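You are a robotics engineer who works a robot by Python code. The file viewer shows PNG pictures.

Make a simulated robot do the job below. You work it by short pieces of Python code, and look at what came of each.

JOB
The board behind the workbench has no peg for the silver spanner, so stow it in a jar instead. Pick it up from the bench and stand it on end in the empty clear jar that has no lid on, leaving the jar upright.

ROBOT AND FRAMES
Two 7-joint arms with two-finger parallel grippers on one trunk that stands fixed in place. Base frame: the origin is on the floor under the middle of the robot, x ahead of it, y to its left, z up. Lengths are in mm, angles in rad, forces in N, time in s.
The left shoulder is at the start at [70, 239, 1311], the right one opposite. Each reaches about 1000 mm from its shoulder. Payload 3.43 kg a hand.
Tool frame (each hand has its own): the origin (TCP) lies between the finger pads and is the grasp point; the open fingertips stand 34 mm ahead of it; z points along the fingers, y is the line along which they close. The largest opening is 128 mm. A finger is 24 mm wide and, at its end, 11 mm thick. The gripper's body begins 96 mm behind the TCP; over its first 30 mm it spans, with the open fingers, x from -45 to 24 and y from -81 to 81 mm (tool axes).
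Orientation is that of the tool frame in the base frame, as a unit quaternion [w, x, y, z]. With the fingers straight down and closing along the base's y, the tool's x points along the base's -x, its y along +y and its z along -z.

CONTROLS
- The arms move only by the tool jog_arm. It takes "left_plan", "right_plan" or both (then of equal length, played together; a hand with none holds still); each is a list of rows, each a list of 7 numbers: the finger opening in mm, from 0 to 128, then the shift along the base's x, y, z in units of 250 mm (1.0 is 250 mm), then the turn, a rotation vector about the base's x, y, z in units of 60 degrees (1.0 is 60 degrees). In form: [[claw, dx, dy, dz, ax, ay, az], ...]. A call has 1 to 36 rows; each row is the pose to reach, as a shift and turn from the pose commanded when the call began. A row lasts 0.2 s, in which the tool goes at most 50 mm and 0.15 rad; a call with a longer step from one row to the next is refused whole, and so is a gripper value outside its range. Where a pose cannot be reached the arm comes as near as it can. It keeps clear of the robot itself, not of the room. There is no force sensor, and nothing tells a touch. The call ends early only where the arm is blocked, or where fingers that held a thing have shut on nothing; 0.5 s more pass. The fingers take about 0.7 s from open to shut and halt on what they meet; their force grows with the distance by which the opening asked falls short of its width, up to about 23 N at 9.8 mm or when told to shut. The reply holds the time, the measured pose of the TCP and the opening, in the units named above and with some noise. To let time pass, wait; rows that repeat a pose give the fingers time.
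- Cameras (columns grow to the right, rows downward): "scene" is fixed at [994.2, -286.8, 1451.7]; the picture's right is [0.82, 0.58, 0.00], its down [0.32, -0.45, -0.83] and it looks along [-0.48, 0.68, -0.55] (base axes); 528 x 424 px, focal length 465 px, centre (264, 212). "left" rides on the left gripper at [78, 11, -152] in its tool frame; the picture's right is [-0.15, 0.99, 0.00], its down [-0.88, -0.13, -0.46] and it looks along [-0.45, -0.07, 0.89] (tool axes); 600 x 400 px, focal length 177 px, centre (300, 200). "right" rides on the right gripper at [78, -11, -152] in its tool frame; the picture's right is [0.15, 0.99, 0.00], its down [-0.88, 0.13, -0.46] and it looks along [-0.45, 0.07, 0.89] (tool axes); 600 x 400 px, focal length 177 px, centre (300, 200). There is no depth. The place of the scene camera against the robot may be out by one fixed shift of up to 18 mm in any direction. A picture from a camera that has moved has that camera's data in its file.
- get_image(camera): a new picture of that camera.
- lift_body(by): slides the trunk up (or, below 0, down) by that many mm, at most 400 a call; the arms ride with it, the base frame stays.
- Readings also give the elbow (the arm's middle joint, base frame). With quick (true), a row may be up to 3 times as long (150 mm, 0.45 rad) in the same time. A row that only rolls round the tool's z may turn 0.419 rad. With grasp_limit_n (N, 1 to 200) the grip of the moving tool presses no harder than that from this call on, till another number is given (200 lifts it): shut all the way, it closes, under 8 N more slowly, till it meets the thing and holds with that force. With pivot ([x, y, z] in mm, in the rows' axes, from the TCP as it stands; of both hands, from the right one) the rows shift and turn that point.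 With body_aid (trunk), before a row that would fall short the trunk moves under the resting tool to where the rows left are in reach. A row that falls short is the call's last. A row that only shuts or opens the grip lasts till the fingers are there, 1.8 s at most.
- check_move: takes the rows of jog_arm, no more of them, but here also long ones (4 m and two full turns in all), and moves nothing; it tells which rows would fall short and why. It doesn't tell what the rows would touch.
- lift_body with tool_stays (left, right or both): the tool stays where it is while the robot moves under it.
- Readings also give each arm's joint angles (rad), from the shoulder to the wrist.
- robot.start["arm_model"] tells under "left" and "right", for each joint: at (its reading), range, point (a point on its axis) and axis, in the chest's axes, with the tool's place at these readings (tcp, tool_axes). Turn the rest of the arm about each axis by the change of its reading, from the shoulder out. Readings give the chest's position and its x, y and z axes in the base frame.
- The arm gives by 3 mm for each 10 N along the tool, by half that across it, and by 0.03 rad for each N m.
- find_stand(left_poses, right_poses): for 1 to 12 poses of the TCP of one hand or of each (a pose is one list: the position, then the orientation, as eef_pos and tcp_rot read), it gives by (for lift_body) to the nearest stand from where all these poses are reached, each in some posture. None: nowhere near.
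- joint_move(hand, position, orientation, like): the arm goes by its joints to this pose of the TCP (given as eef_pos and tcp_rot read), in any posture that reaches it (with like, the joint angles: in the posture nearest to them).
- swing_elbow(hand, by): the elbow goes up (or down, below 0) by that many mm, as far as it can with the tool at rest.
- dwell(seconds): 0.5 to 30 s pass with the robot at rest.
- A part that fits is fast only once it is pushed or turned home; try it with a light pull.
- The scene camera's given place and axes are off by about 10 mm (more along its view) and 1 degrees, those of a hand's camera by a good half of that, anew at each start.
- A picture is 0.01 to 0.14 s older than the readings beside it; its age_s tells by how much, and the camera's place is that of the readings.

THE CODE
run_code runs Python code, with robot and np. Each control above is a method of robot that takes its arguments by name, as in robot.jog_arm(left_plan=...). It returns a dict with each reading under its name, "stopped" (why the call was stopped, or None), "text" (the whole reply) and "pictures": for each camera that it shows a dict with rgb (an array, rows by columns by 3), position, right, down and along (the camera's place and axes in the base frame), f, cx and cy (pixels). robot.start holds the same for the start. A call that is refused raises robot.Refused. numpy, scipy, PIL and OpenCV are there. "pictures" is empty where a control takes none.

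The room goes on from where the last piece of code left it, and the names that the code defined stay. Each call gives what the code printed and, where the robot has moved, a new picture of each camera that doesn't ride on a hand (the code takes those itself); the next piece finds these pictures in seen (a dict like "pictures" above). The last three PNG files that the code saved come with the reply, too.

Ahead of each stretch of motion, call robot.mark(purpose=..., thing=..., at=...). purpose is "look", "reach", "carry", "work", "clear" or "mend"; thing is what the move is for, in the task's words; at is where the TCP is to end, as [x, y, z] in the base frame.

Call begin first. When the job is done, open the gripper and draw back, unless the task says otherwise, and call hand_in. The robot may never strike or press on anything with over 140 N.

Request:
begin()

```text
The code runs in /workdir/runs/start0.
time: 0.0
left_eef_pos: [373.3, 413.0, 1182.8]
left_tcp_rot: [-0.001, 0.0, 1.0, -0.002]
left_finger_gap: 127.6
left_joint angles: [-0.091, 1.998, 0.183, 2.361, -1.211, 1.326, -2.335]
left_elbow: [121.4, 626.3, 1490.0]
right_eef_pos: [623.8, -43.4, 1217.1]
right_tcp_rot: [0.0, -0.001, 1.0, 0.0]
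right_finger_gap: 127.9
right_joint angles: [1.717, 0.321, -1.401, 1.531, -1.438, 1.789, -1.904]
right_elbow: [483.2, -346.3, 1379.6]
trunk travel left (down, up): [-791.0, 149.0]
chest position: [4.8, 2.2, 1310.1]
chest axes: [[1.0, 0.0004, -0.0035], [-0.0004, 1.0, -0.0015], [0.0035, 0.0015, 1.0]]
at 0 s; pictures: scene
```

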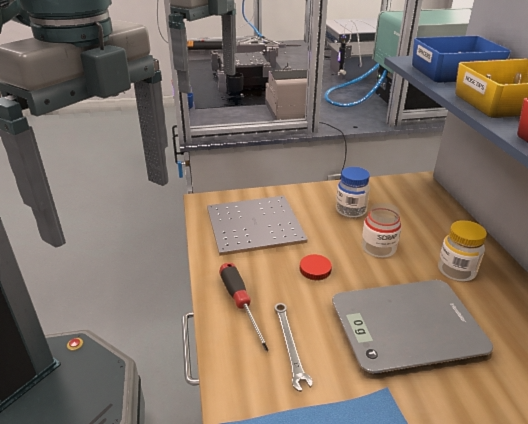

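```python
from PIL import Image
import json
print(robot.start.keys())
print(robot.start['text'])
print(robot.start['arm_model'])
P={}
for c in ['scene','left','right']:
    r=robot.get_image(camera=c)
    p=r['pictures'][c];P[c]=p
    print(c,{k:v for k,v in p.items() if k!='rgb'})
    im=Image.fromarray(p['rgb']); im=im.resize((im.width*2,im.height*2),Image.LANCZOS); im.save(c+'.png')
```

```text
dict_keys(['stopped', 'text', 'time', 'left_eef_pos', 'left_tcp_rot', 'left_finger_gap', 'left_joint angles', 'left_elbow', 'right_eef_pos', 'right_tcp_rot', 'right_finger_gap', 'right_joint angles', 'right_elbow', 'trunk travel left (down, up)', 'chest position', 'chest axes', 'pictures', 'arm_model'])
time: 0.0
left_eef_pos: [373.3, 413.0, 1182.8]
left_tcp_rot: [-0.001, 0.0, 1.0, -0.002]
left_finger_gap: 127.6
left_joint angles: [-0.091, 1.998, 0.183, 2.361, -1.211, 1.326, -2.335]
left_elbow: [121.4, 626.3, 1490.0]
right_eef_pos: [623.8, -43.4, 1217.1]
right_tcp_rot: [0.0, -0.001, 1.0, 0.0]
right_finger_gap: 127.9
right_joint angles: [1.717, 0.321, -1.401, 1.531, -1.438, 1.789, -1.904]
right_elbow: [483.2, -346.3, 1379.6]
trunk travel left (down, up): [-791.0, 149.0]
chest position: [4.8, 2.2, 1310.1]
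chest axes: [[1.0, 0.0004, -0.0035], [-0.0004, 1.0, -0.0015], [0.0035, 0.0015, 1.0]]
{'left': {'at': [-0.09111, 1.99858, 0.18274, 2.36178, -1.21073, 1.32593, -2.33525], 'range': [[-1.15192, 2.96706], [-0.40143, 2.56563], [-2.56563, 2.56563], [0.03491, 2.51327], [-2.86234, 2.86234], [-2.00713, 2.00713], [-3.00197, 3.00197]], 'point': [[65.4, 161.4, 0.8], [65.4, 237.5, 0.9], [70.1, 354.4, 54.2], [113.4, 624.6, 181.1], [209.8, 568.3, 166.6], [363.9, 408.2, 111.8], [364.2, 408.3, 56.8]], 'axis': [[0.0, -1.0, -0.0015], [0.9962, 0.0001, -0.0875], [-0.0363, -0.9093, -0.4146], [0.1027, 0.4093, -0.9066], [-0.6731, 0.6997, 0.2396], [0.7216, 0.6923, 0.0056], [-0.006, -0.0018, 1.0]], 'slides': [False, False, False, False, False, False, False], 'tcp': [365.3, 408.6, -124.2], 'tool_axes': [[-1.0, -0.0003, -0.006], [-0.0003, 1.0, 0.0018], [0.006, 0.0018, -1.0]]}, 'right': {'at': [1.7181, 0.32027, -1.40098, 1.53153, -1.4385, 1.78914, -1.9045], 'range': [[-1.15192, 2.96706], [-0.40143, 2.56563], [-2.56563, 2.56563], [0.03491, 2.51327], [-2.86234, 2.86234], [-2.00713, 2.00713], [-3.00197, 3.00197]], 'point': [[65.4, -165.2, 0.3], [65.4, -241.4, 0.2], [186.0, -281.9, 18.5], [476.6, -345.8, 68.1], [541.1, -258.0, 96.2], [614.0, -46.9, 146.7], [614.3, -46.8, 91.7]], 'axis': [[0.0, -1.0, -0.0015], [0.1502, 0.0014, -0.9887], [0.9384, -0.3151, 0.1421], [-0.2006, -0.1618, 0.9662], [0.3182, 0.9221, 0.2204], [-0.9449, 0.3272, -0.0049], [0.006, 0.0021, -1.0]], 'slides': [False, False, False, False, False, False, False], 'tcp': [615.4, -46.4, -89.3], 'tool_axes': [[-1.0, -0.0003, -0.006], [-0.0003, 1.0, 0.0021], [0.006, 0.0021, -1.0]]}}
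scene {'position': array([ 994.2, -286.8, 1451.7]), 'right': array([0.8179, 0.5753, 0.    ]), 'down': array([ 0.3167, -0.4501, -0.8349]), 'along': array([-0.4804,  0.6829, -0.5504]), 'f': 465.4, 'cx': 264.0, 'cy': 212.0, 'age_s': 0.029}
left {'position': array([ 296.4,  424. , 1334. ]), 'right': array([ 0.1461,  0.9892, -0.0011]), 'down': array([ 0.8812, -0.1296,  0.4548]), 'along': array([ 0.4498, -0.0675, -0.8906]), 'f': 176.9, 'cx': 300.0, 'cy': 200.0, 'age_s': 0.04}
right {'position': array([ 543.4,  -54.1, 1368.4]), 'right': array([-1.477e-01,  9.890e-01, -5.000e-04]), 'down': array([0.8808, 0.1318, 0.4547]), 'along': array([ 0.4498,  0.0667, -0.8906]), 'f': 176.9, 'cx': 300.0, 'cy': 200.0, 'age_s': 0.035}
at 0 s; pictures: scene.png, left.png, right.png
```

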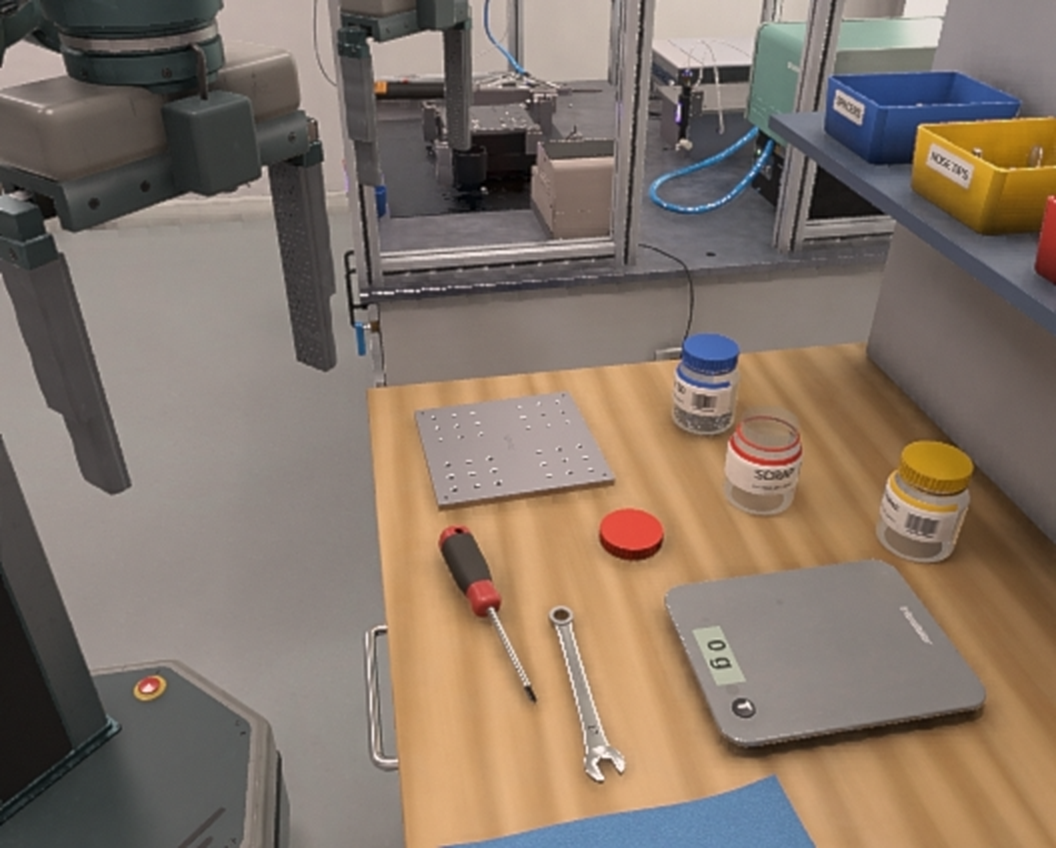

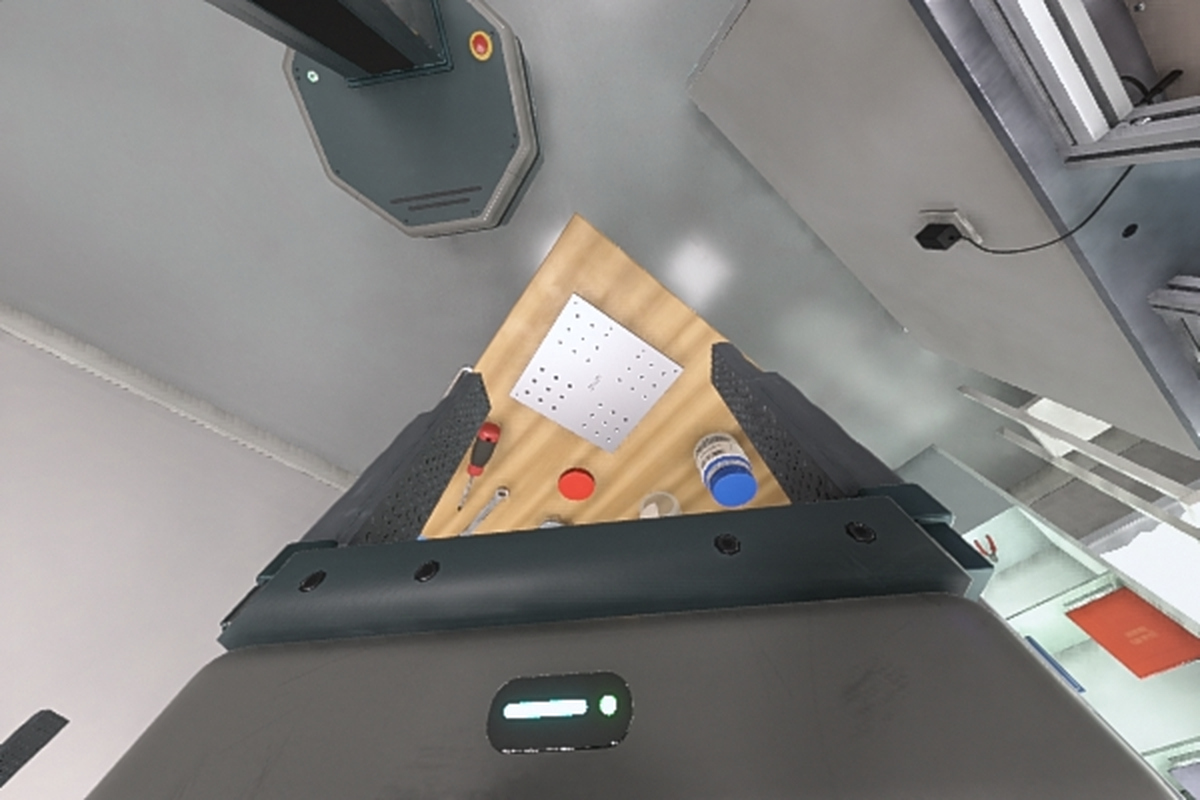

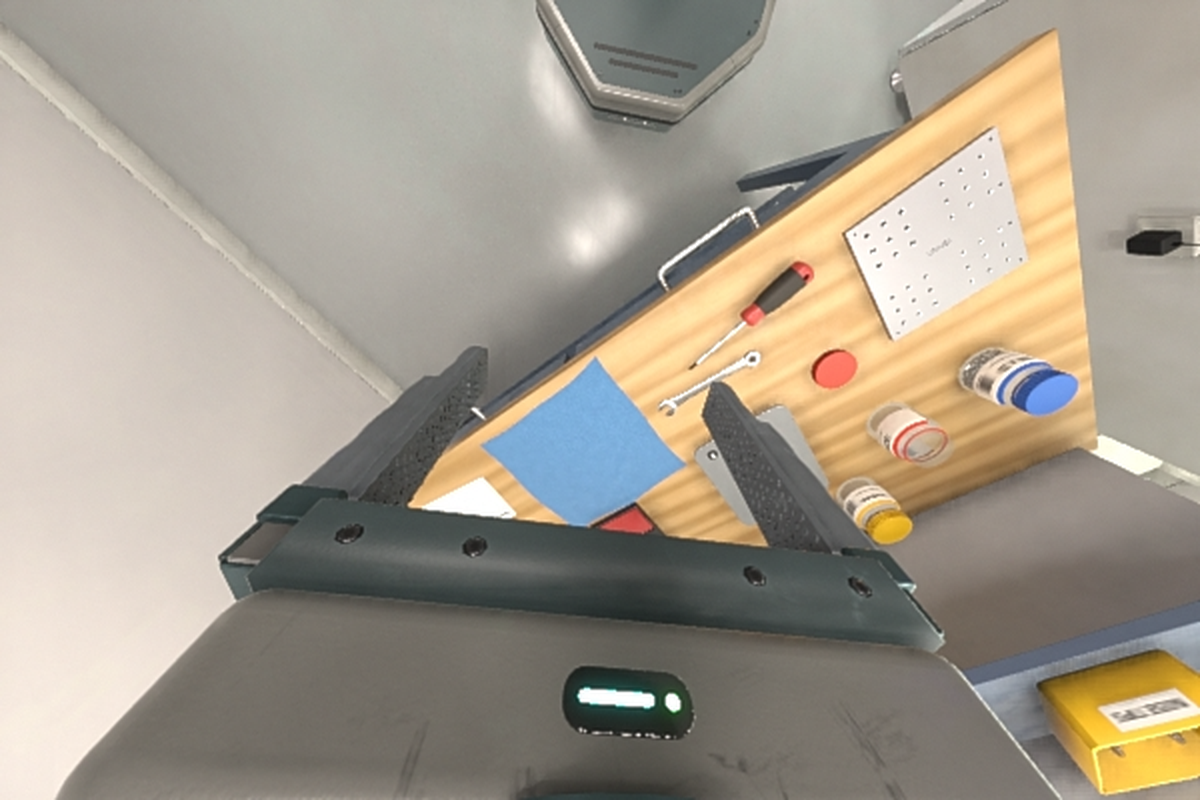

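```python
from PIL import ImageDraw
def crop(p,box,s,name,grid=10):
    im=Image.fromarray(p['rgb']).crop(box); im=im.resize((im.width*s,im.height*s),Image.BICUBIC)
    d=ImageDraw.Draw(im)
    for x in range((box[0]//grid+1)*grid,box[2],grid):
        X=(x-box[0])*s; d.line([(X,0),(X,6)],fill=(0,255,0)); d.text((X+1,6),str(x),fill=(0,255,0))
    for y in range((box[1]//grid+1)*grid,box[3],grid):
        Y=(y-box[1])*s; d.line([(0,Y),(6,Y)],fill=(0,255,0)); d.text((8,Y-5),str(y),fill=(0,255,0))
    im.save(name)
crop(P['scene'],(180,150,500,410),4,'a.png',20)
crop(P['right'],(310,10,560,290),4,'b.png',20)
crop(P['left'],(210,95,410,275),6,'c.png',20)
```

```text
at 0 s; pictures: a.png, b.png, c.png
```

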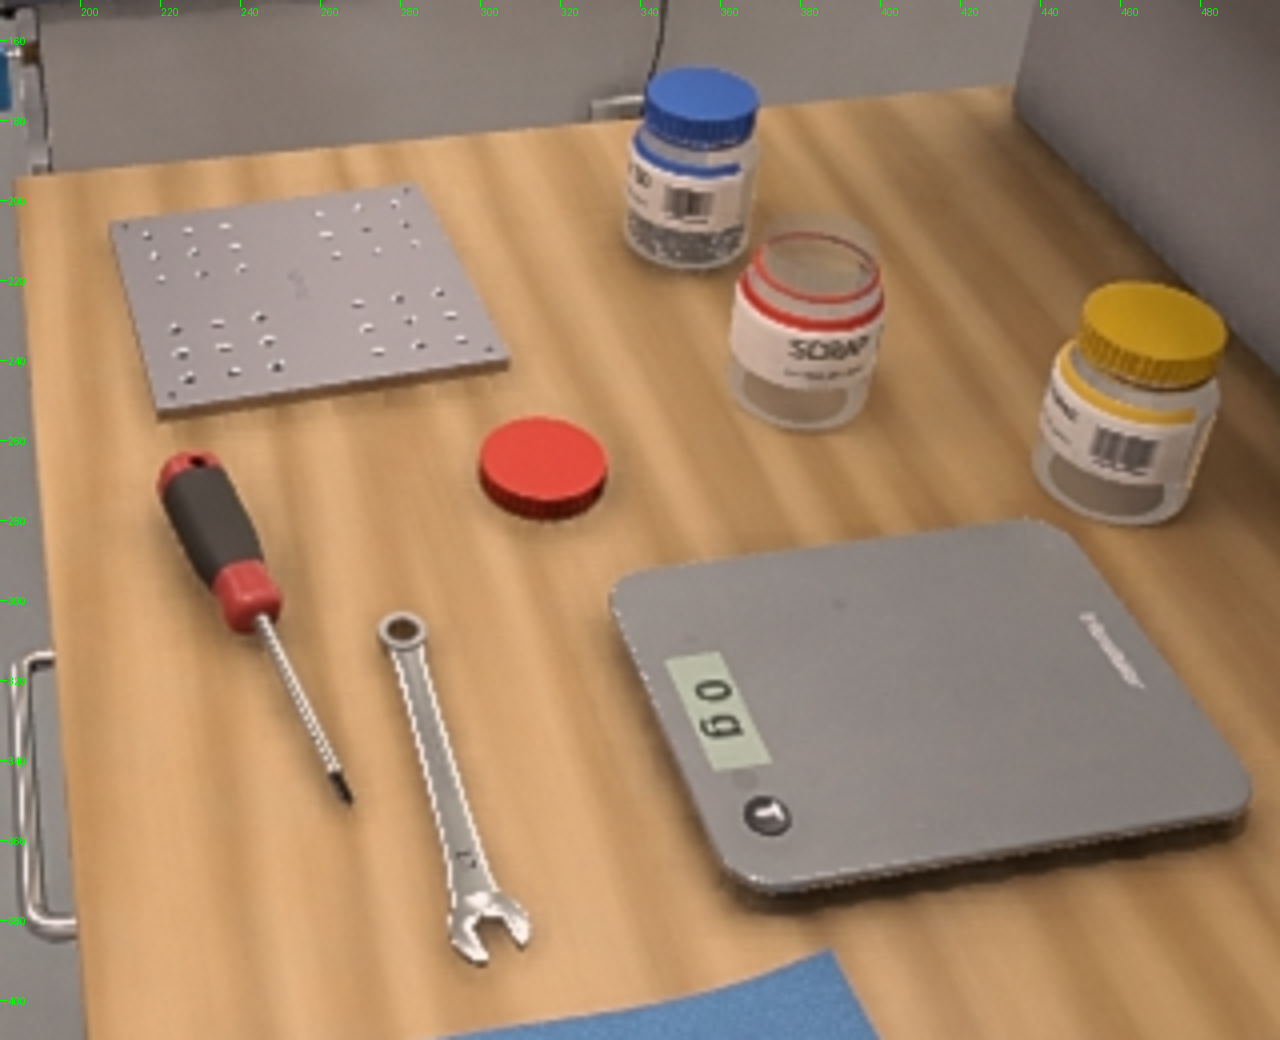

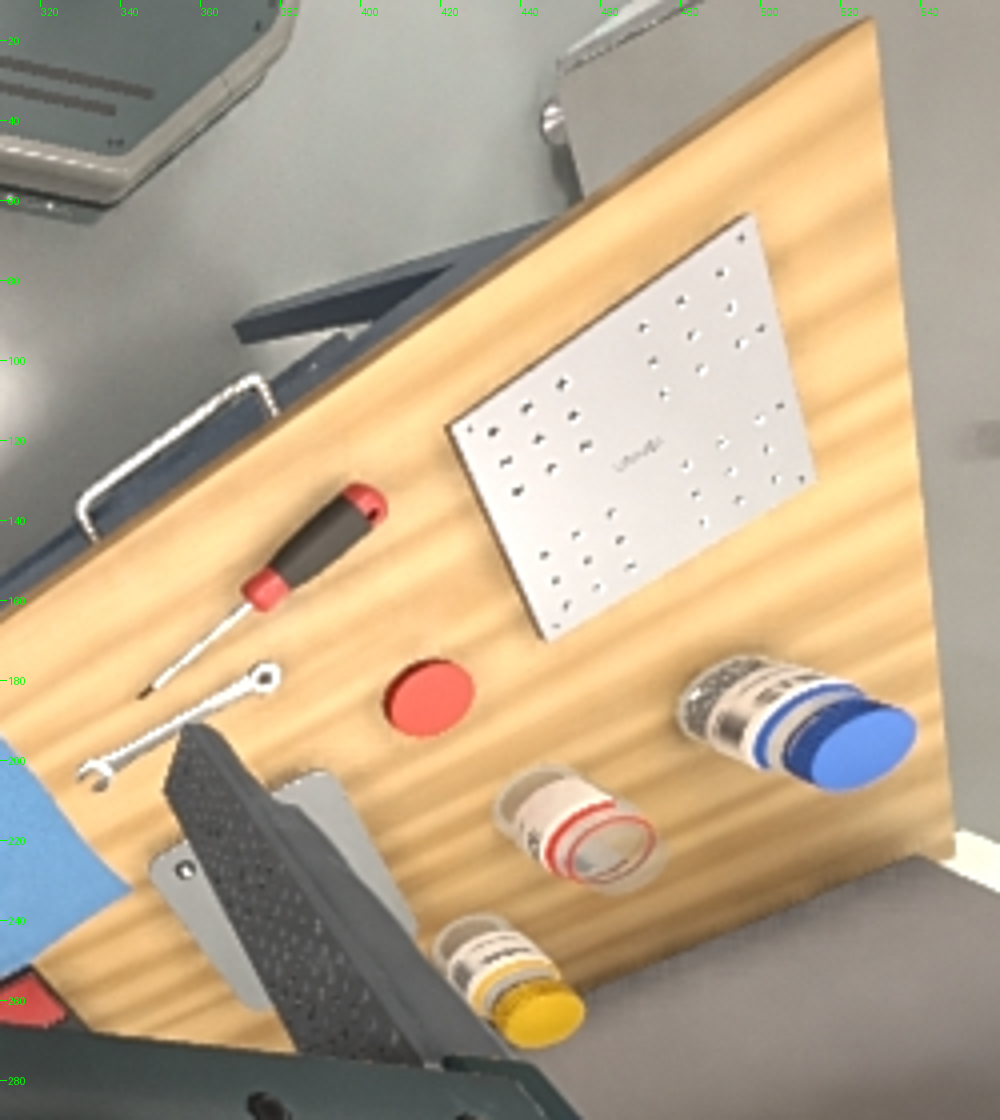

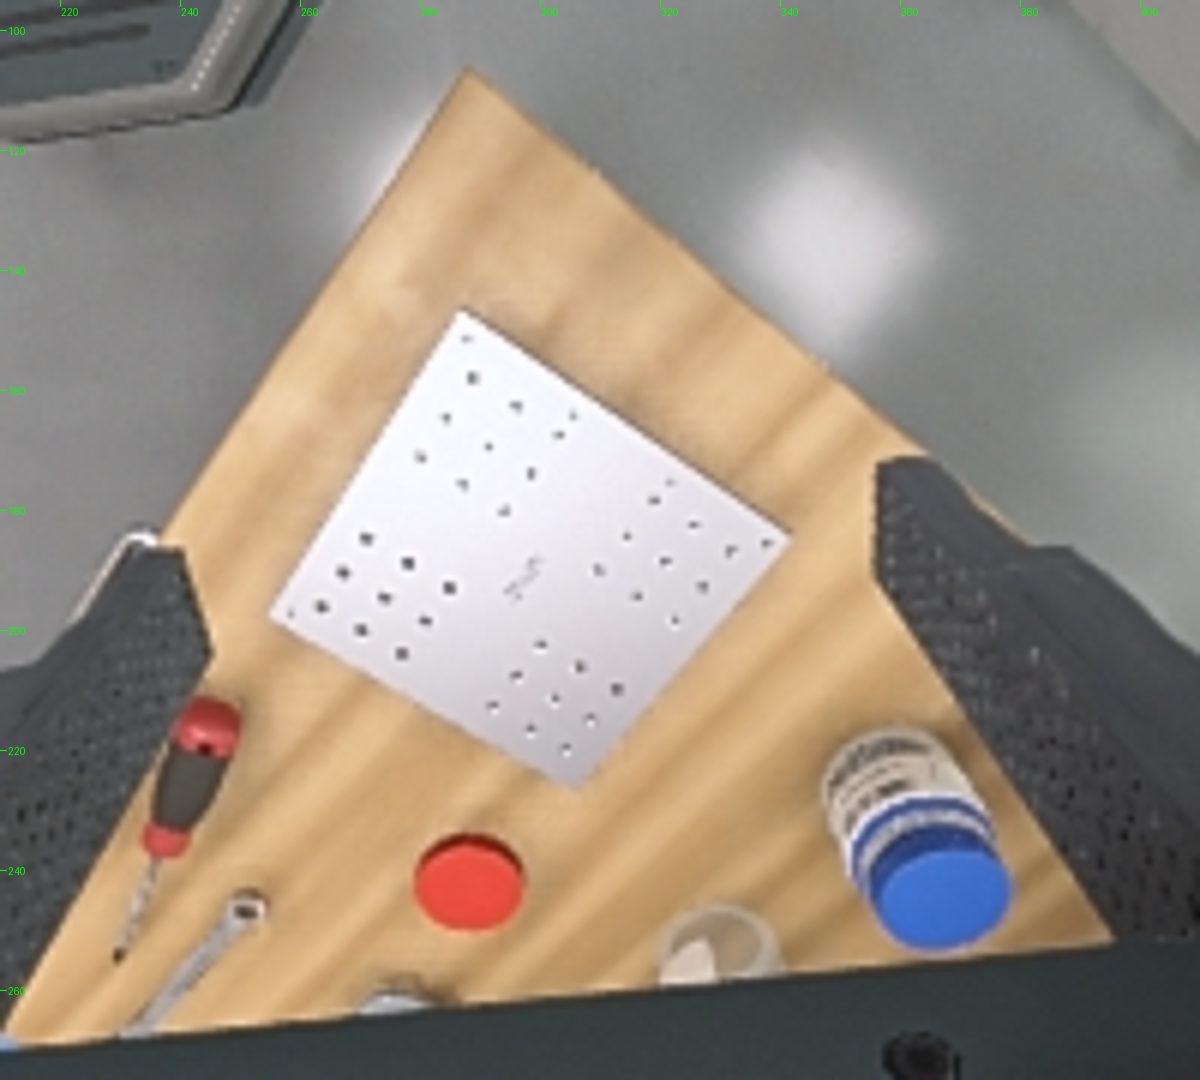

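```python
from scipy.spatial.transform import Rotation as Ro
from scipy.optimize import least_squares
np.set_printoptions(precision=3,suppress=True,linewidth=150)
def cam(p,d=np.zeros(6)):
    R=np.array([p['right'],p['down'],p['along']],float).T
    u,_,vt=np.linalg.svd(R);R=u@vt
    return dict(o=np.array(p['position'])+R@d[:3],R=R@Ro.from_rotvec(d[3:]).as_matrix(),f=p['f'],c=np.array([p['cx'],p['cy']]))
def proj(c,X):
    q=(np.asarray(X,float)-c['o'])@c['R']; return c['c']+c['f']*q[...,:2]/q[...,2:3]
def ray(c,uv):
    v=c['R']@np.r_[(np.array(uv)-c['c'])/c['f'],1]; return v/np.linalg.norm(v)
def onz(c,uv,z):
    v=ray(c,uv); return c['o']+v*(z-c['o'][2])/v[2]
def tri(L):
    A=np.zeros((3,3));b=np.zeros(3)
    for c,uv in L:
        v=ray(c,uv);M=np.eye(3)-np.outer(v,v);A+=M;b+=M@c['o']
    return np.linalg.solve(A,b)
S=lambda x,y:(180+x/4,150+y/4); Rr=lambda x,y:(310+x/4,10+y/4); Lf=lambda x,y:(210+x/6,95+y/6)
obs={'A':dict(scene=S(108,222),right=Rr(750,214),left=Lf(462,310)),
'B':dict(scene=S(413,183),right=Rr(817,482),left=Lf(791,538)),
'C':dict(scene=S(509,358),right=Rr(549,641),left=Lf(577,792)),
'D':dict(scene=S(158,411),right=Rr(449,428),left=Lf(269,613)),
'corner':dict(scene=S(16,178),right=Rr(875,23),left=Lf(468,68)),
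'redlid':dict(scene=S(543,460),right=Rr(431,699),left=Lf(469,886)),
'ring':dict(scene=S(402,629),right=Rr(265,678),left=Lf(246,910)),
'sdtip':dict(scene=S(350,802),right=Rr(140,696),left=Lf(118,960)),
'blue':dict(scene=S(702,95),right=Rr(864,745),left=Lf(945,900)),
'T':dict(scene=S(767,815),right=Rr(186,869)),
'cloth':dict(scene=S(831,950),right=Rr(132,887)),
'yellow':dict(scene=S(1155,318),right=Rr(543,1018)),
'jaw':dict(scene=S(490,920),right=Rr(101,771)),
}
C0={k:cam(P[k]) for k in P}
names=list(obs)
X0=np.array([tri([(C0[k],uv) for k,uv in obs[n].items()]) for n in names])
for n,x in zip(names,X0): print(n,x,[np.round(proj(C0[k],x)-uv,1) for k,uv in obs[n].items()])
ks=['scene','left','right']
sig={'scene':np.r_[12,12,15,[0.012]*3],'left':np.r_[[4]*3,[0.007]*3],'right':np.r_[[4]*3,[0.007]*3]}
def res(v):
    Cs={k:cam(P[k],v[6*i:6*i+6]) for i,k in enumerate(ks)}
    X=v[18:].reshape(-1,3);r=[]
    for n,x in zip(names,X):
        for k,uv in obs[n].items(): r+=list((proj(Cs[k],x)-uv)/0.5)
    for i,k in enumerate(ks): r+=list(v[6*i:6*i+6]/sig[k])
    return np.array(r)
s=least_squares(res,np.r_[np.zeros(18),X0.ravel()],x_scale='jac')
print(s.cost,s.x[:18].reshape(3,6))
cov=np.linalg.inv(s.jac.T@s.jac);sd=np.sqrt(np.diag(cov))
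for n,x,e in zip(names,s.x[18:].reshape(-1,3),sd[18:].reshape(-1,3)): print(n,x,e)
D={k:s.x[6*i:6*i+6] for i,k in enumerate(ks)}
C={k:cam(P[k],D[k]) for k in ks}
crop(P['scene'],(350,195,415,265),14,'a.png',10)
crop(P['right'],(425,190,485,240),16,'b.png',10)
crop(P['scene'],(255,295,335,400),10,'c.png',10)
```

```text
A [376.526 375.535 873.239] [array([2.9, 1.8]), array([ 4.2, -4.9]), array([-1. ,  1.1])]
B [499.357 507.395 877.251] [array([2.9, 1.6]), array([ 4.2, -3.6]), array([-1.4,  1.1])]
C [628.954 392.143 874.969] [array([1.5, 1.8]), array([ 2.2, -1.7]), array([-0.6,  0.9])]
D [506.399 258.042 871.024] [array([1.5, 2. ]), array([ 2.1, -3.1]), array([-0.2,  1.5])]
corner [288.406 393.993 863.867] [array([3.4, 1.3]), array([ 4.7, -7.4]), array([-0.9,  1.7])]
redlid [683.751 326.22  877.245] [array([0.3, 2.5]), array([ 1.9, -1.4]), array([-0.1,  1.4])]
ring [686.917 198.275 873.54 ] [array([-0.3,  2.3]), array([ 1.2, -1.6]), array([0.2, 1.6])]
sdtip [717.417 112.    868.543] [array([-1.5,  2.3]), array([ 0.9, -1.3]), array([0.5, 1.5])]
blue [648.799 554.542 961.094] [array([1.3, 2.1]), array([ 4.2, -1. ]), array([-1. ,  0.5])]
T [858.232 182.959 891.1  ] [array([-1.2,  1.3]), array([0.7, 0.5])]
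cloth [897.109 153.247 872.776] [array([-2.3,  2.4]), array([1.1, 0.9])]
yellow [904.336 464.37  970.275] [array([-1.5,  2.5]), array([1.7, 1.3])]
jaw [789.796  98.375 869.782] [array([-1.3,  1.2]), array([0.6, 0.5])]
11.015326598507105 [[-9.627 12.084  5.748  0.007  0.018  0.007]
 [ 1.841  0.923  3.695 -0.004  0.002 -0.009]
 [-0.198  0.003 -4.735  0.003  0.005 -0.002]]
A [378.18  379.154 872.354] [3.778 4.321 6.585]
B [500.747 512.725 874.32 ] [4.005 5.358 6.819]
C [630.553 397.167 871.29 ] [4.364 4.66  6.68 ]
D [508.019 261.696 869.135] [3.744 3.887 6.518]
corner [290.577 397.247 864.072] [4.085 4.45  6.882]
redlid [685.867 330.969 873.558] [4.628 4.372 6.673]
ring [688.984 201.726 870.27 ] [4.57  3.917 6.732]
sdtip [719.871 114.939 865.635] [4.792 3.89  6.909]
blue [650.962 562.018 957.115] [4.612 5.729 6.022]
T [859.736 187.934 880.467] [6.009 4.37  6.887]
cloth [898.967 157.78  863.597] [6.414 4.44  7.103]
yellow [910.13  481.746 957.178] [6.589 6.266 6.579]
jaw [790.243 102.243 860.571] [5.427 4.14  7.01 ]
at 0 s; pictures: a.png, b.png, c.png
```

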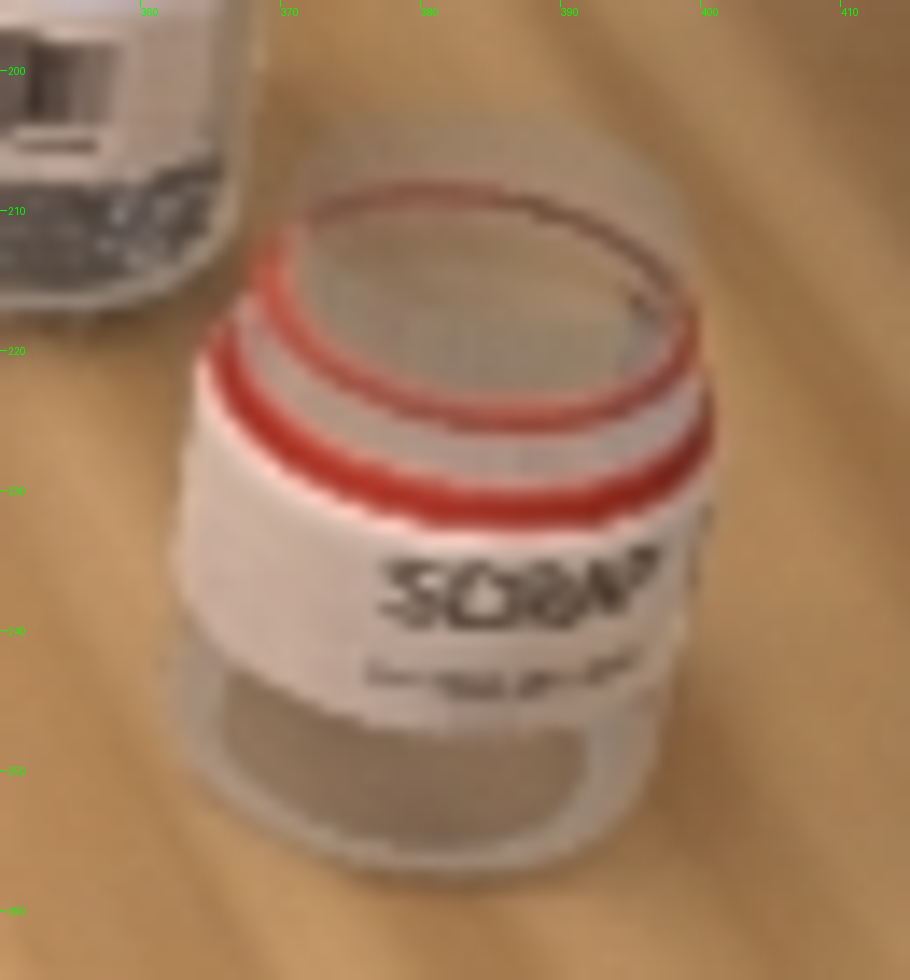

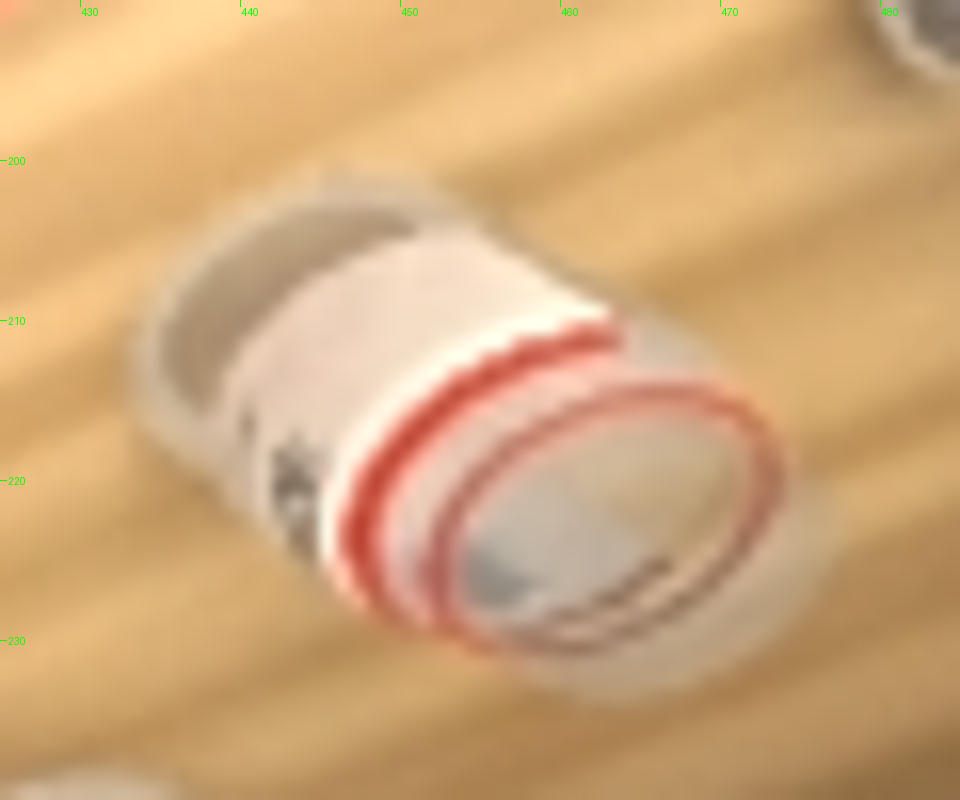

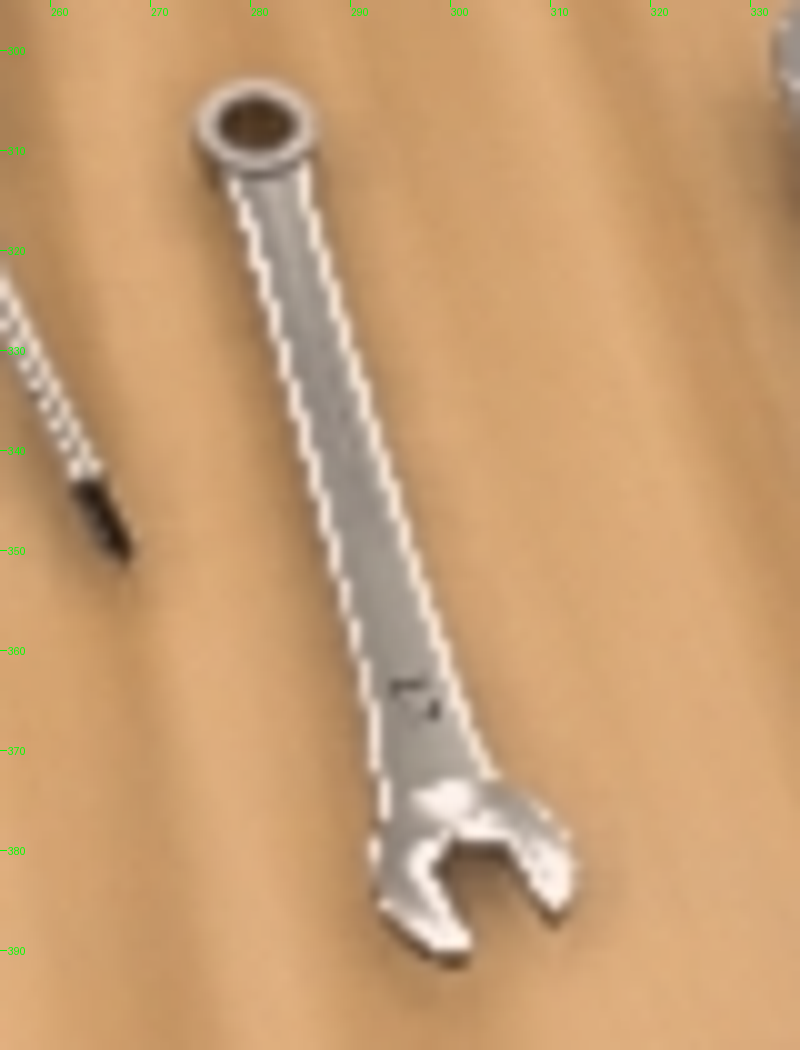

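```python
Xr=tri([(C['scene'],(384.1,216.8)),(C['right'],(462.8,222.5))]);print('red ring',Xr)
def circ(c,r,n=60):
    t=np.linspace(0,2*np.pi,n); return np.c_[c[0]+r*np.cos(t),c[1]+r*np.sin(t),np.full(n,c[2])]
def over(p,c,box,s,name,curves):
    im=Image.fromarray(p['rgb']).crop(box); im=im.resize((im.width*s,im.height*s),Image.BICUBIC)
    d=ImageDraw.Draw(im)
    for cu in curves:
        uv=(proj(c,np.array(cu))-box[:2])*s
        d.line([tuple(x) for x in uv],fill=(0,255,0),width=1)
    im.save(name)
zb=862
cv=[circ(Xr,30),circ([Xr[0],Xr[1],zb],35),circ(Xr+[0,0,15],29)]
over(P['scene'],C['scene'],(350,195,415,265),14,'a.png',cv)
over(P['right'],C['right'],(425,190,485,240),16,'b.png',cv)
f=lambda x,y,z=zb+5:onz(C['scene'],(255+x/10,295+y/10),z)
for n,xy in dict(ringend=(250,80),ringc=(256,123),ringl=(198,123),ringr=(316,123),sl=(232,185),sr=(305,175),sl2=(372,700),sr2=(465,690),jl=(372,880),jr=(578,860),t1=(455,958),t2=(555,915),inn=(478,840)).items(): print(n,f(*xy))
for n,xy in dict(sd1=(267.5,350.5),sd2=(245,304),sc1=(333,298),sc2=(366,374),back1=(433,172),back2=(527,272)).items(): print(n,onz(C['scene'],xy,zb))
# shelf edge
for z in (1100,1150,1200,1250):
    print(z,onz(C['scene'],(385,58),z),onz(C['scene'],(527,156),z),onz(C['right'],(487,342),z),onz(C['right'],(599,308),z))
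```

```text
red ring [759.473 465.504 938.137]
ringend [680.942 212.763 867.   ]
ringc [687.378 204.542 867.   ]
ringl [679.153 198.94  867.   ]
ringr [695.887 210.338 867.   ]
sl [691.856 189.893 867.   ]
sr [700.82  198.816 867.   ]
sl2 [766.361 112.26  867.   ]
sr2 [776.962 121.683 867.   ]
jl [782.744  85.146 867.   ]
jr [805.65  104.822 867.   ]
t1 [799.197  80.643 867.   ]
t2 [807.443  94.832 867.   ]
inn [791.956  99.654 867.   ]
sd1 [718.254 117.787 862.   ]
sd2 [629.116 180.736 862.   ]
sc1 [749.226 280.686 862.   ]
sc2 [863.368 163.412 862.   ]
back1 [750.09  855.176 862.   ]
back2 [1022.479  552.581  862.   ]
1100 [ 535.592  968.648 1100.   ] [ 959.023  524.608 1100.   ] [1055.971  579.343 1100.   ] [ 865.936  758.842 1100.   ]
1150 [ 602.338  782.134 1150.   ] [ 963.214  403.694 1150.   ] [ 961.577  463.072 1150.   ] [ 806.396  609.649 1150.   ]
1200 [ 669.084  595.621 1200.   ] [ 967.405  282.78  1200.   ] [ 867.184  346.801 1200.   ] [ 746.856  460.457 1200.   ]
1250 [ 735.83   409.107 1250.   ] [ 971.596  161.866 1250.   ] [ 772.79   230.529 1250.   ] [ 687.316  311.264 1250.   ]
at 0 s; pictures: a.png, b.png
```

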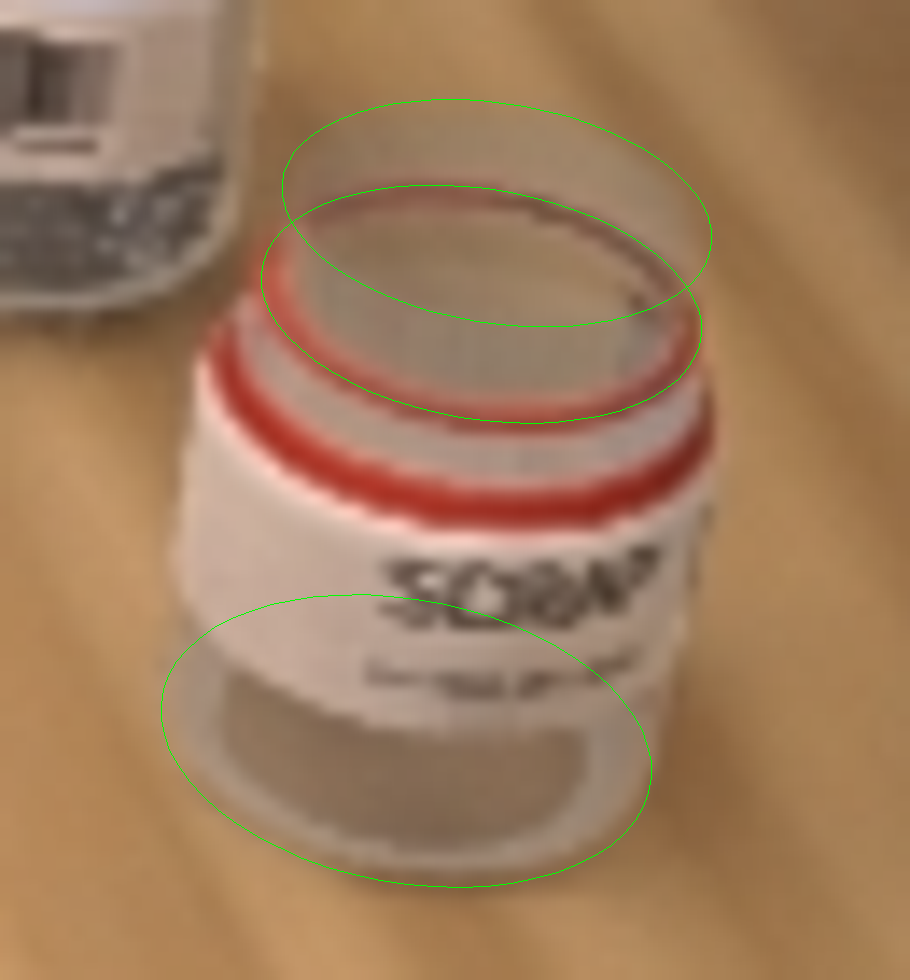

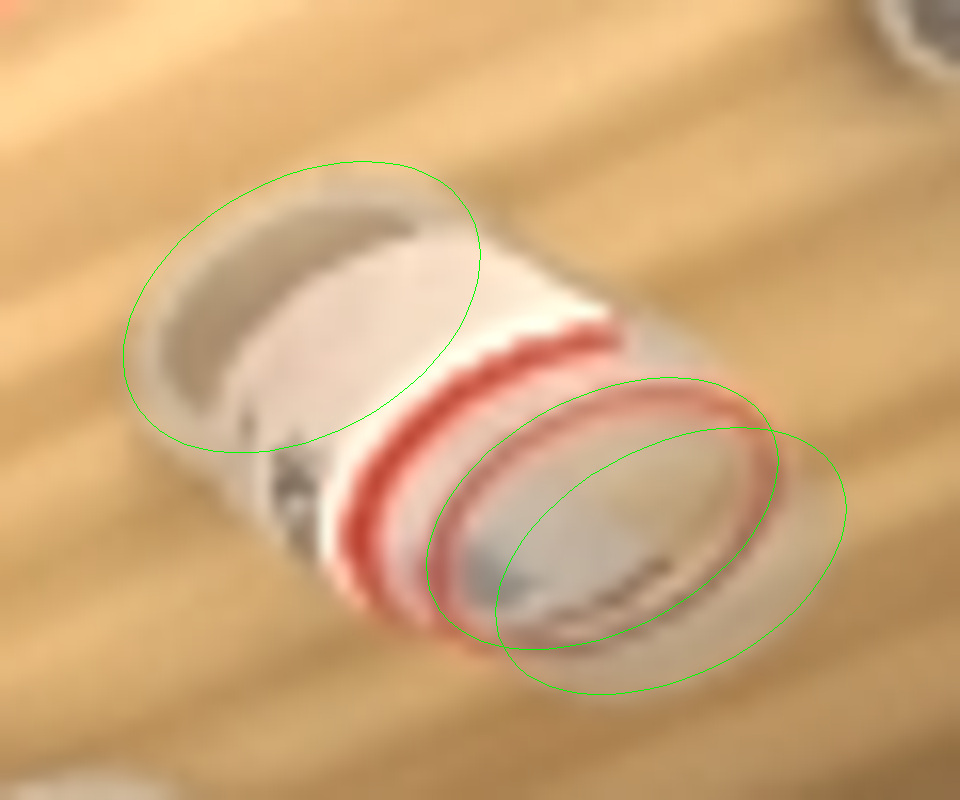

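```python
def q2R(q): return Ro.from_quat([q[1],q[2],q[3],q[0]])
def R2q(R): q=R.as_quat(); return [q[3],q[0],q[1],q[2]]
def fromxz(x,z):
    x=np.array(x,float);z=np.array(z,float);z/=np.linalg.norm(z);x-=z*(x@z);x/=np.linalg.norm(x)
    return Ro.from_matrix(np.c_[x,np.cross(z,x),z])
Z=np.array([0,0,1.])
ringc=np.array([688.,203.,zb]);u=np.array([.694,-.720,0]);u/=np.linalg.norm(u)
jar=np.array([759.5,465.5,zb])
p0=np.array(robot.start['left_eef_pos']);R0=q2R(robot.start['left_tcp_rot'])
def row(g,p,R,pb,Rb): return [float(g)]+list((np.array(p)-pb)/250)+list((R*Rb.inv()).as_rotvec()/(np.pi/3))
G=ringc+47*u+Z*34.5
for sgn in (-1,1):
  Rg=fromxz(sgn*u,-Z)
  for az in (30,45,60):
    h=np.array([np.cos(np.radians(az)),np.sin(np.radians(az)),0]);t=np.radians(11)
    zz=np.cos(t)*h-np.sin(t)*Z; up=np.cos(t)*Z+np.sin(t)*h
    Rp=fromxz(-sgn*up,zz)
    pp=jar+Z*4+120*up-31*zz
    rows=[row(40,G+60*Z,Rg,p0,R0),row(40,G,Rg,p0,R0),row(0,G+80*Z,Rg,p0,R0),row(0,pp+110*Z,Rp,p0,R0),row(0,pp,Rp,p0,R0),row(50,pp-100*zz+40*Z,Rp,p0,R0)]
    try:
        r=robot.check_move(left_plan=rows);print(sgn,az,r['text'])
    except robot.Refused as e: print(sgn,az,'ref',e)
print(r.keys())
```

```text
-1 30 left hand would fall short: row 1, 2, 3, 4, 5, 6 (row 1: joint 1, 2 at its end (1 is at the shoulder); short by 147.0 mm and 0.244 rad; another posture of the arm reaches the last pose; with body_aid the robot looks for a place from which the rows are in reach)
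-1 45 left hand would fall short: row 1, 2, 3, 4, 5, 6 (row 1: joint 1, 2 at its end (1 is at the shoulder); short by 147.0 mm and 0.244 rad; another posture of the arm reaches the last pose; with body_aid the robot looks for a place from which the rows are in reach)
-1 60 left hand would fall short: row 1, 2, 3, 4, 5, 6 (row 1: joint 1, 2 at its end (1 is at the shoulder); short by 147.0 mm and 0.244 rad; another posture of the arm reaches the last pose; with body_aid the robot looks for a place from which the rows are in reach)
1 30 left hand would fall short: row 1, 2, 3, 4, 5, 6 (row 1: joint 1, 2 at its end (1 is at the shoulder); short by 147.0 mm and 0.698 rad; another posture of the arm reaches the last pose; with body_aid the robot looks for a place from which the rows are in reach)
1 45 left hand would fall short: row 1, 2, 3, 4, 5, 6 (row 1: joint 1, 2 at its end (1 is at the shoulder); short by 147.0 mm and 0.698 rad; another posture of the arm reaches the last pose; with body_aid the robot looks for a place from which the rows are in reach)
1 60 left hand would fall short: row 1, 2, 3, 4, 5, 6 (row 1: joint 1, 2 at its end (1 is at the shoulder); short by 147.0 mm and 0.698 rad; another posture of the arm reaches the last pose; with body_aid the robot looks for a place from which the rows are in reach)
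dict_keys(['stopped', 'text', 'left hand would fall short', 'pictures'])
at 0 s; pictures: scene
```

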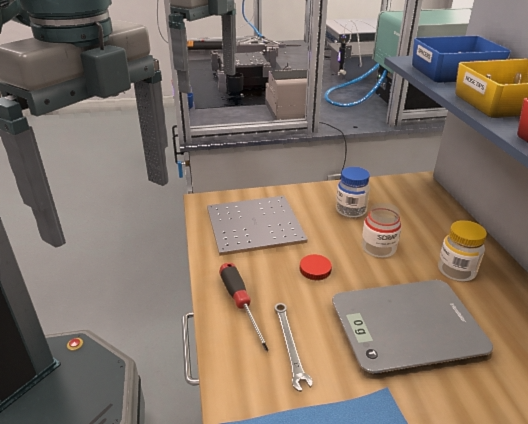

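```python
AM=robot.start['arm_model'];chest=np.array(robot.start['chest position']);CA=np.array(robot.start['chest axes']).T
def rotm(a,t):
    K=np.array([[0,-a[2],a[1]],[a[2],0,-a[0]],[-a[1],a[0],0]]);return np.eye(3)+np.sin(t)*K+(1-np.cos(t))*K@K
MM={h:dict(at=np.array(m['at']),rg=np.array(m['range']),pt=np.array(m['point']),ax=np.array(m['axis'])/np.linalg.norm(m['axis'],axis=1)[:,None],tcp=np.array(m['tcp']),T=np.array(m['tool_axes']).T) for h,m in AM.items()}
def fk(h,q,dz=0):
    m=MM[h];R=CA.copy();t=chest+dz*Z;pts=[];axs=[]
    for i in range(7):
        pts.append(R@m['pt'][i]+t);axs.append(R@m['ax'][i])
        Ri=rotm(m['ax'][i],q[i]-m['at'][i]);t=t+R@(m['pt'][i]-Ri@m['pt'][i]);R=R@Ri
    return R@m['tcp']+t,R@m['T'],np.array(pts),np.array(axs)
def ik(h,p,R,q,dz=0,it=60):
    q=np.array(q,float);rg=MM[h]['rg'];Rm=R.as_matrix()
    for _ in range(it):
        x,T,pts,axs=fk(h,q,dz)
        e=np.r_[(p-x)/300,Ro.from_matrix(Rm@T.T).as_rotvec()]
        if np.linalg.norm(e)<1e-4:break
        J=np.r_[np.cross(axs,x-pts).T/300,axs.T]
        dq=J.T@np.linalg.solve(J@J.T+1e-3*np.eye(6),e);dq*=min(1,.4/np.abs(dq).max())
        q=np.clip(q+dq,rg[:,0],rg[:,1])
    return q,np.linalg.norm(e),pts
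def interp(a,b,n):
    return [(a[0]+(b[0]-a[0])*s,Ro.from_rotvec((b[1]*a[1].inv()).as_rotvec()*s)*a[1]) for s in np.linspace(0,1,n+1)[1:]]
def seq(sgn,az,tilt=11):
    Rg=fromxz(sgn*u,-Z)
    h=np.array([np.cos(np.radians(az)),np.sin(np.radians(az)),0]);t=np.radians(tilt)
    zz=np.cos(t)*h-np.sin(t)*Z; up=np.cos(t)*Z+np.sin(t)*h
    Rp=fromxz(-sgn*up,zz);pp=jar+Z*4+120*up-31*zz
    return [(G+60*Z,Rg),(G,Rg),(G+80*Z,Rg),(pp+110*Z,Rp),(pp,Rp),(pp-100*zz+40*Z,Rp)]
q0=np.array(robot.start['left_joint angles'])
print(fk('left',q0)[0])
q=q0
for p,R in interp((p0,R0),seq(-1,45)[0],12):
    q,e,pts=ik('left',p,R,q);print(q,round(e,3),pts[3].round())
rng=np.random.default_rng(0)
for sgn in (-1,1):
  W=seq(sgn,45);out=[]
  for k in range(60):
    rg=MM['left']['rg'];q,e,pts=ik('left',*W[0],rng.uniform(rg[:,0],rg[:,1]))
    if e>1e-3:continue
    qs=q.copy();el=pts[3];mm=9;ok=True
    for a,b in zip(W[:-1],W[1:]):
        for p,R in interp(a,b,8):
            q,e,pts=ik('left',p,R,q,it=20);mm=min(mm,(q-rg[:,0]).min(),(rg[:,1]-q).min());ok&=e<1e-3
    out.append((np.abs(qs-q0).sum(),qs,el.round(),ok,round(mm,2),q,pts[3].round()))
  print(sgn)
  for o in sorted(out,key=lambda o:o[0])[:16]:print(round(o[0],1),*o[1:])
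```

```text
[ 369.839  410.878 1184.109]
[-0.31   2.078  0.297  2.313 -1.231  1.214 -2.375] 0.0 [ 166.  610. 1507.]
[-0.472  2.162  0.376  2.268 -1.247  1.12  -2.405] 0.0 [ 210.  589. 1518.]
[-0.606  2.243  0.44   2.211 -1.255  1.046 -2.442] 0.0 [ 252.  566. 1522.]
[-0.722  2.319  0.495  2.144 -1.258  0.992 -2.486] 0.0 [ 292.  543. 1519.]
[-0.823  2.391  0.544  2.068 -1.254  0.954 -2.541] 0.0 [ 327.  520. 1511.]
[-0.915  2.459  0.589  1.982 -1.244  0.929 -2.607] 0.0 [ 359.  496. 1499.]
[-1.001  2.524  0.631  1.886 -1.229  0.917 -2.682] 0.0 [ 388.  472. 1483.]
[-1.102  2.566  0.711  1.781 -1.24   0.947 -2.754] 0.0 [ 412.  455. 1456.]
[-1.152  2.566  0.777  1.669 -1.243  0.974 -2.839] 0.127 [ 419.  454. 1440.]
[-1.152  2.566  0.786  1.561 -1.208  0.961 -2.943] 0.318 [ 419.  454. 1441.]
[-1.152  2.566  0.815  1.46  -1.188  0.964 -3.002] 0.531 [ 419.  453. 1441.]
[-1.152  2.566  0.87   1.367 -1.186  0.983 -3.002] 0.771 [ 419.  452. 1443.]
-1
9.9 [ 0.913 -0.374  0.453  1.229 -0.636 -1.968 -1.092] [ 408.   97. 1086.] True 0.0 [ 0.369  0.281 -0.32   1.912 -0.791 -1.417 -2.205] [248. 349. 935.]
11.9 [ 1.024  0.285 -0.794  1.229 -2.3    1.874  2.952] [ 439.  338. 1113.] False 0.0 [ 1.682  0.584 -2.397  1.911 -2.787  1.838  2.453] [ 440.  458. 1328.]
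13.7 [ 1.836  0.194 -2.566  1.229 -0.845  0.862  2.953] [ 486.  305. 1395.] True 0.0 [ 1.751  0.51  -2.524  1.911 -2.701  1.792  2.564] [ 452.  433. 1353.]
15.1 [ 1.762  0.283 -2.354  1.228  2.061 -0.981 -0.085] [ 485.  337. 1367.] True 0.0 [ 1.752  0.51  -2.524  1.911  0.441 -1.793 -0.578] [ 452.  433. 1353.]
15.2 [ 1.79   0.254 -2.43   1.228  2.14  -0.937 -0.117] [ 485.  327. 1378.] True 0.0 [ 1.752  0.51  -2.524  1.911  0.441 -1.793 -0.578] [ 452.  433. 1353.]
1
8.7 [ 0.99   0.25  -0.704  1.229 -2.387  1.917 -0.234] [ 435.  325. 1101.] False 0.0 [ 1.682  0.584 -2.397  1.911 -2.787  1.838 -0.689] [ 440.  458. 1328.]
8.7 [ 1.089  0.337 -0.951  1.229 -2.161  1.794 -0.125] [ 445.  357. 1136.] False 0.0 [ 1.682  0.584 -2.397  1.911 -2.787  1.838 -0.689] [ 440.  458. 1328.]
8.7 [ 1.128  0.361 -1.037  1.229 -2.09   1.747 -0.096] [ 448.  365. 1149.] False 0.0 [ 1.682  0.584 -2.397  1.911 -2.787  1.838 -0.689] [ 440.  458. 1328.]
8.8 [ 1.152  0.374 -1.091  1.229 -2.048  1.718 -0.08 ] [ 450.  369. 1158.] False 0.0 [ 1.682  0.584 -2.397  1.911 -2.787  1.838 -0.689] [ 440.  458. 1328.]
8.8 [ 1.286  0.418 -1.365  1.229 -1.844  1.565 -0.019] [ 460.  385. 1203.] False 0.0 [ 1.682  0.584 -2.397  1.911 -2.787  1.838 -0.689] [ 440.  458. 1328.]
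8.9 [ 1.384  0.428 -1.557  1.229 -1.71   1.454  0.004] [ 466.  388. 1236.] True 0.0 [ 1.682  0.584 -2.397  1.911 -2.787  1.838 -0.688] [ 440.  458. 1328.]
8.9 [ 1.491  0.419 -1.766  1.229 -1.564  1.332  0.012] [ 473.  385. 1272.] True 0.0 [ 1.751  0.511 -2.524  1.911 -2.701  1.792 -0.578] [ 452.  433. 1353.]
9.0 [ 1.498  0.418 -1.78   1.229 -1.554  1.323  0.012] [ 473.  385. 1274.] True 0.0 [ 1.751  0.511 -2.524  1.911 -2.701  1.792 -0.578] [ 452.  433. 1353.]
9.0 [ 1.504  0.416 -1.793  1.229 -1.545  1.316  0.012] [ 473.  384. 1276.] True 0.0 [ 1.751  0.511 -2.524  1.911 -2.701  1.792 -0.578] [ 452.  433. 1353.]
9.0 [ 1.512  0.415 -1.807  1.229 -1.534  1.308  0.011] [ 474.  384. 1279.] True 0.0 [ 1.751  0.511 -2.524  1.911 -2.701  1.792 -0.578] [ 452.  433. 1353.]
9.1 [ 1.532  0.41  -1.847  1.229 -1.505  1.284  0.01 ] [ 475.  382. 1286.] True 0.0 [ 1.751  0.511 -2.524  1.911 -2.701  1.792 -0.578] [ 452.  433. 1353.]
9.2 [ 1.595  0.39  -1.976  1.229 -1.41   1.207  0.001] [ 478.  375. 1307.] True 0.0 [ 1.751  0.511 -2.524  1.911 -2.701  1.792 -0.578] [ 452.  433. 1353.]
10.4 [ 0.928 -0.401  0.512  1.228  2.447  1.944 -1.125] [ 408.   87. 1093.] True 0.0 [ 0.35   0.221 -0.255  1.911  2.322  1.36  -2.26 ] [244. 326. 927.]
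10.6 [ 1.836  0.194 -2.566  1.229 -0.845  0.862 -0.188] [ 486.  305. 1395.] True 0.0 [ 1.751  0.511 -2.524  1.911 -2.701  1.792 -0.578] [ 452.  433. 1353.]
13.0 [ 0.928 -0.401  0.512  1.229 -0.695 -1.944  2.016] [ 408.   87. 1093.] True 0.0 [ 0.35   0.221 -0.256  1.912 -0.819 -1.361  0.882] [244. 326. 927.]
13.0 [ 0.921 -0.39   0.486  1.229 -0.669 -1.955  2.031] [ 408.   91. 1090.] True 0.01 [ 0.357  0.246 -0.282  1.912 -0.808 -1.384  0.904] [246. 335. 930.]
at 0 s; pictures: none, as the robot has not moved
```

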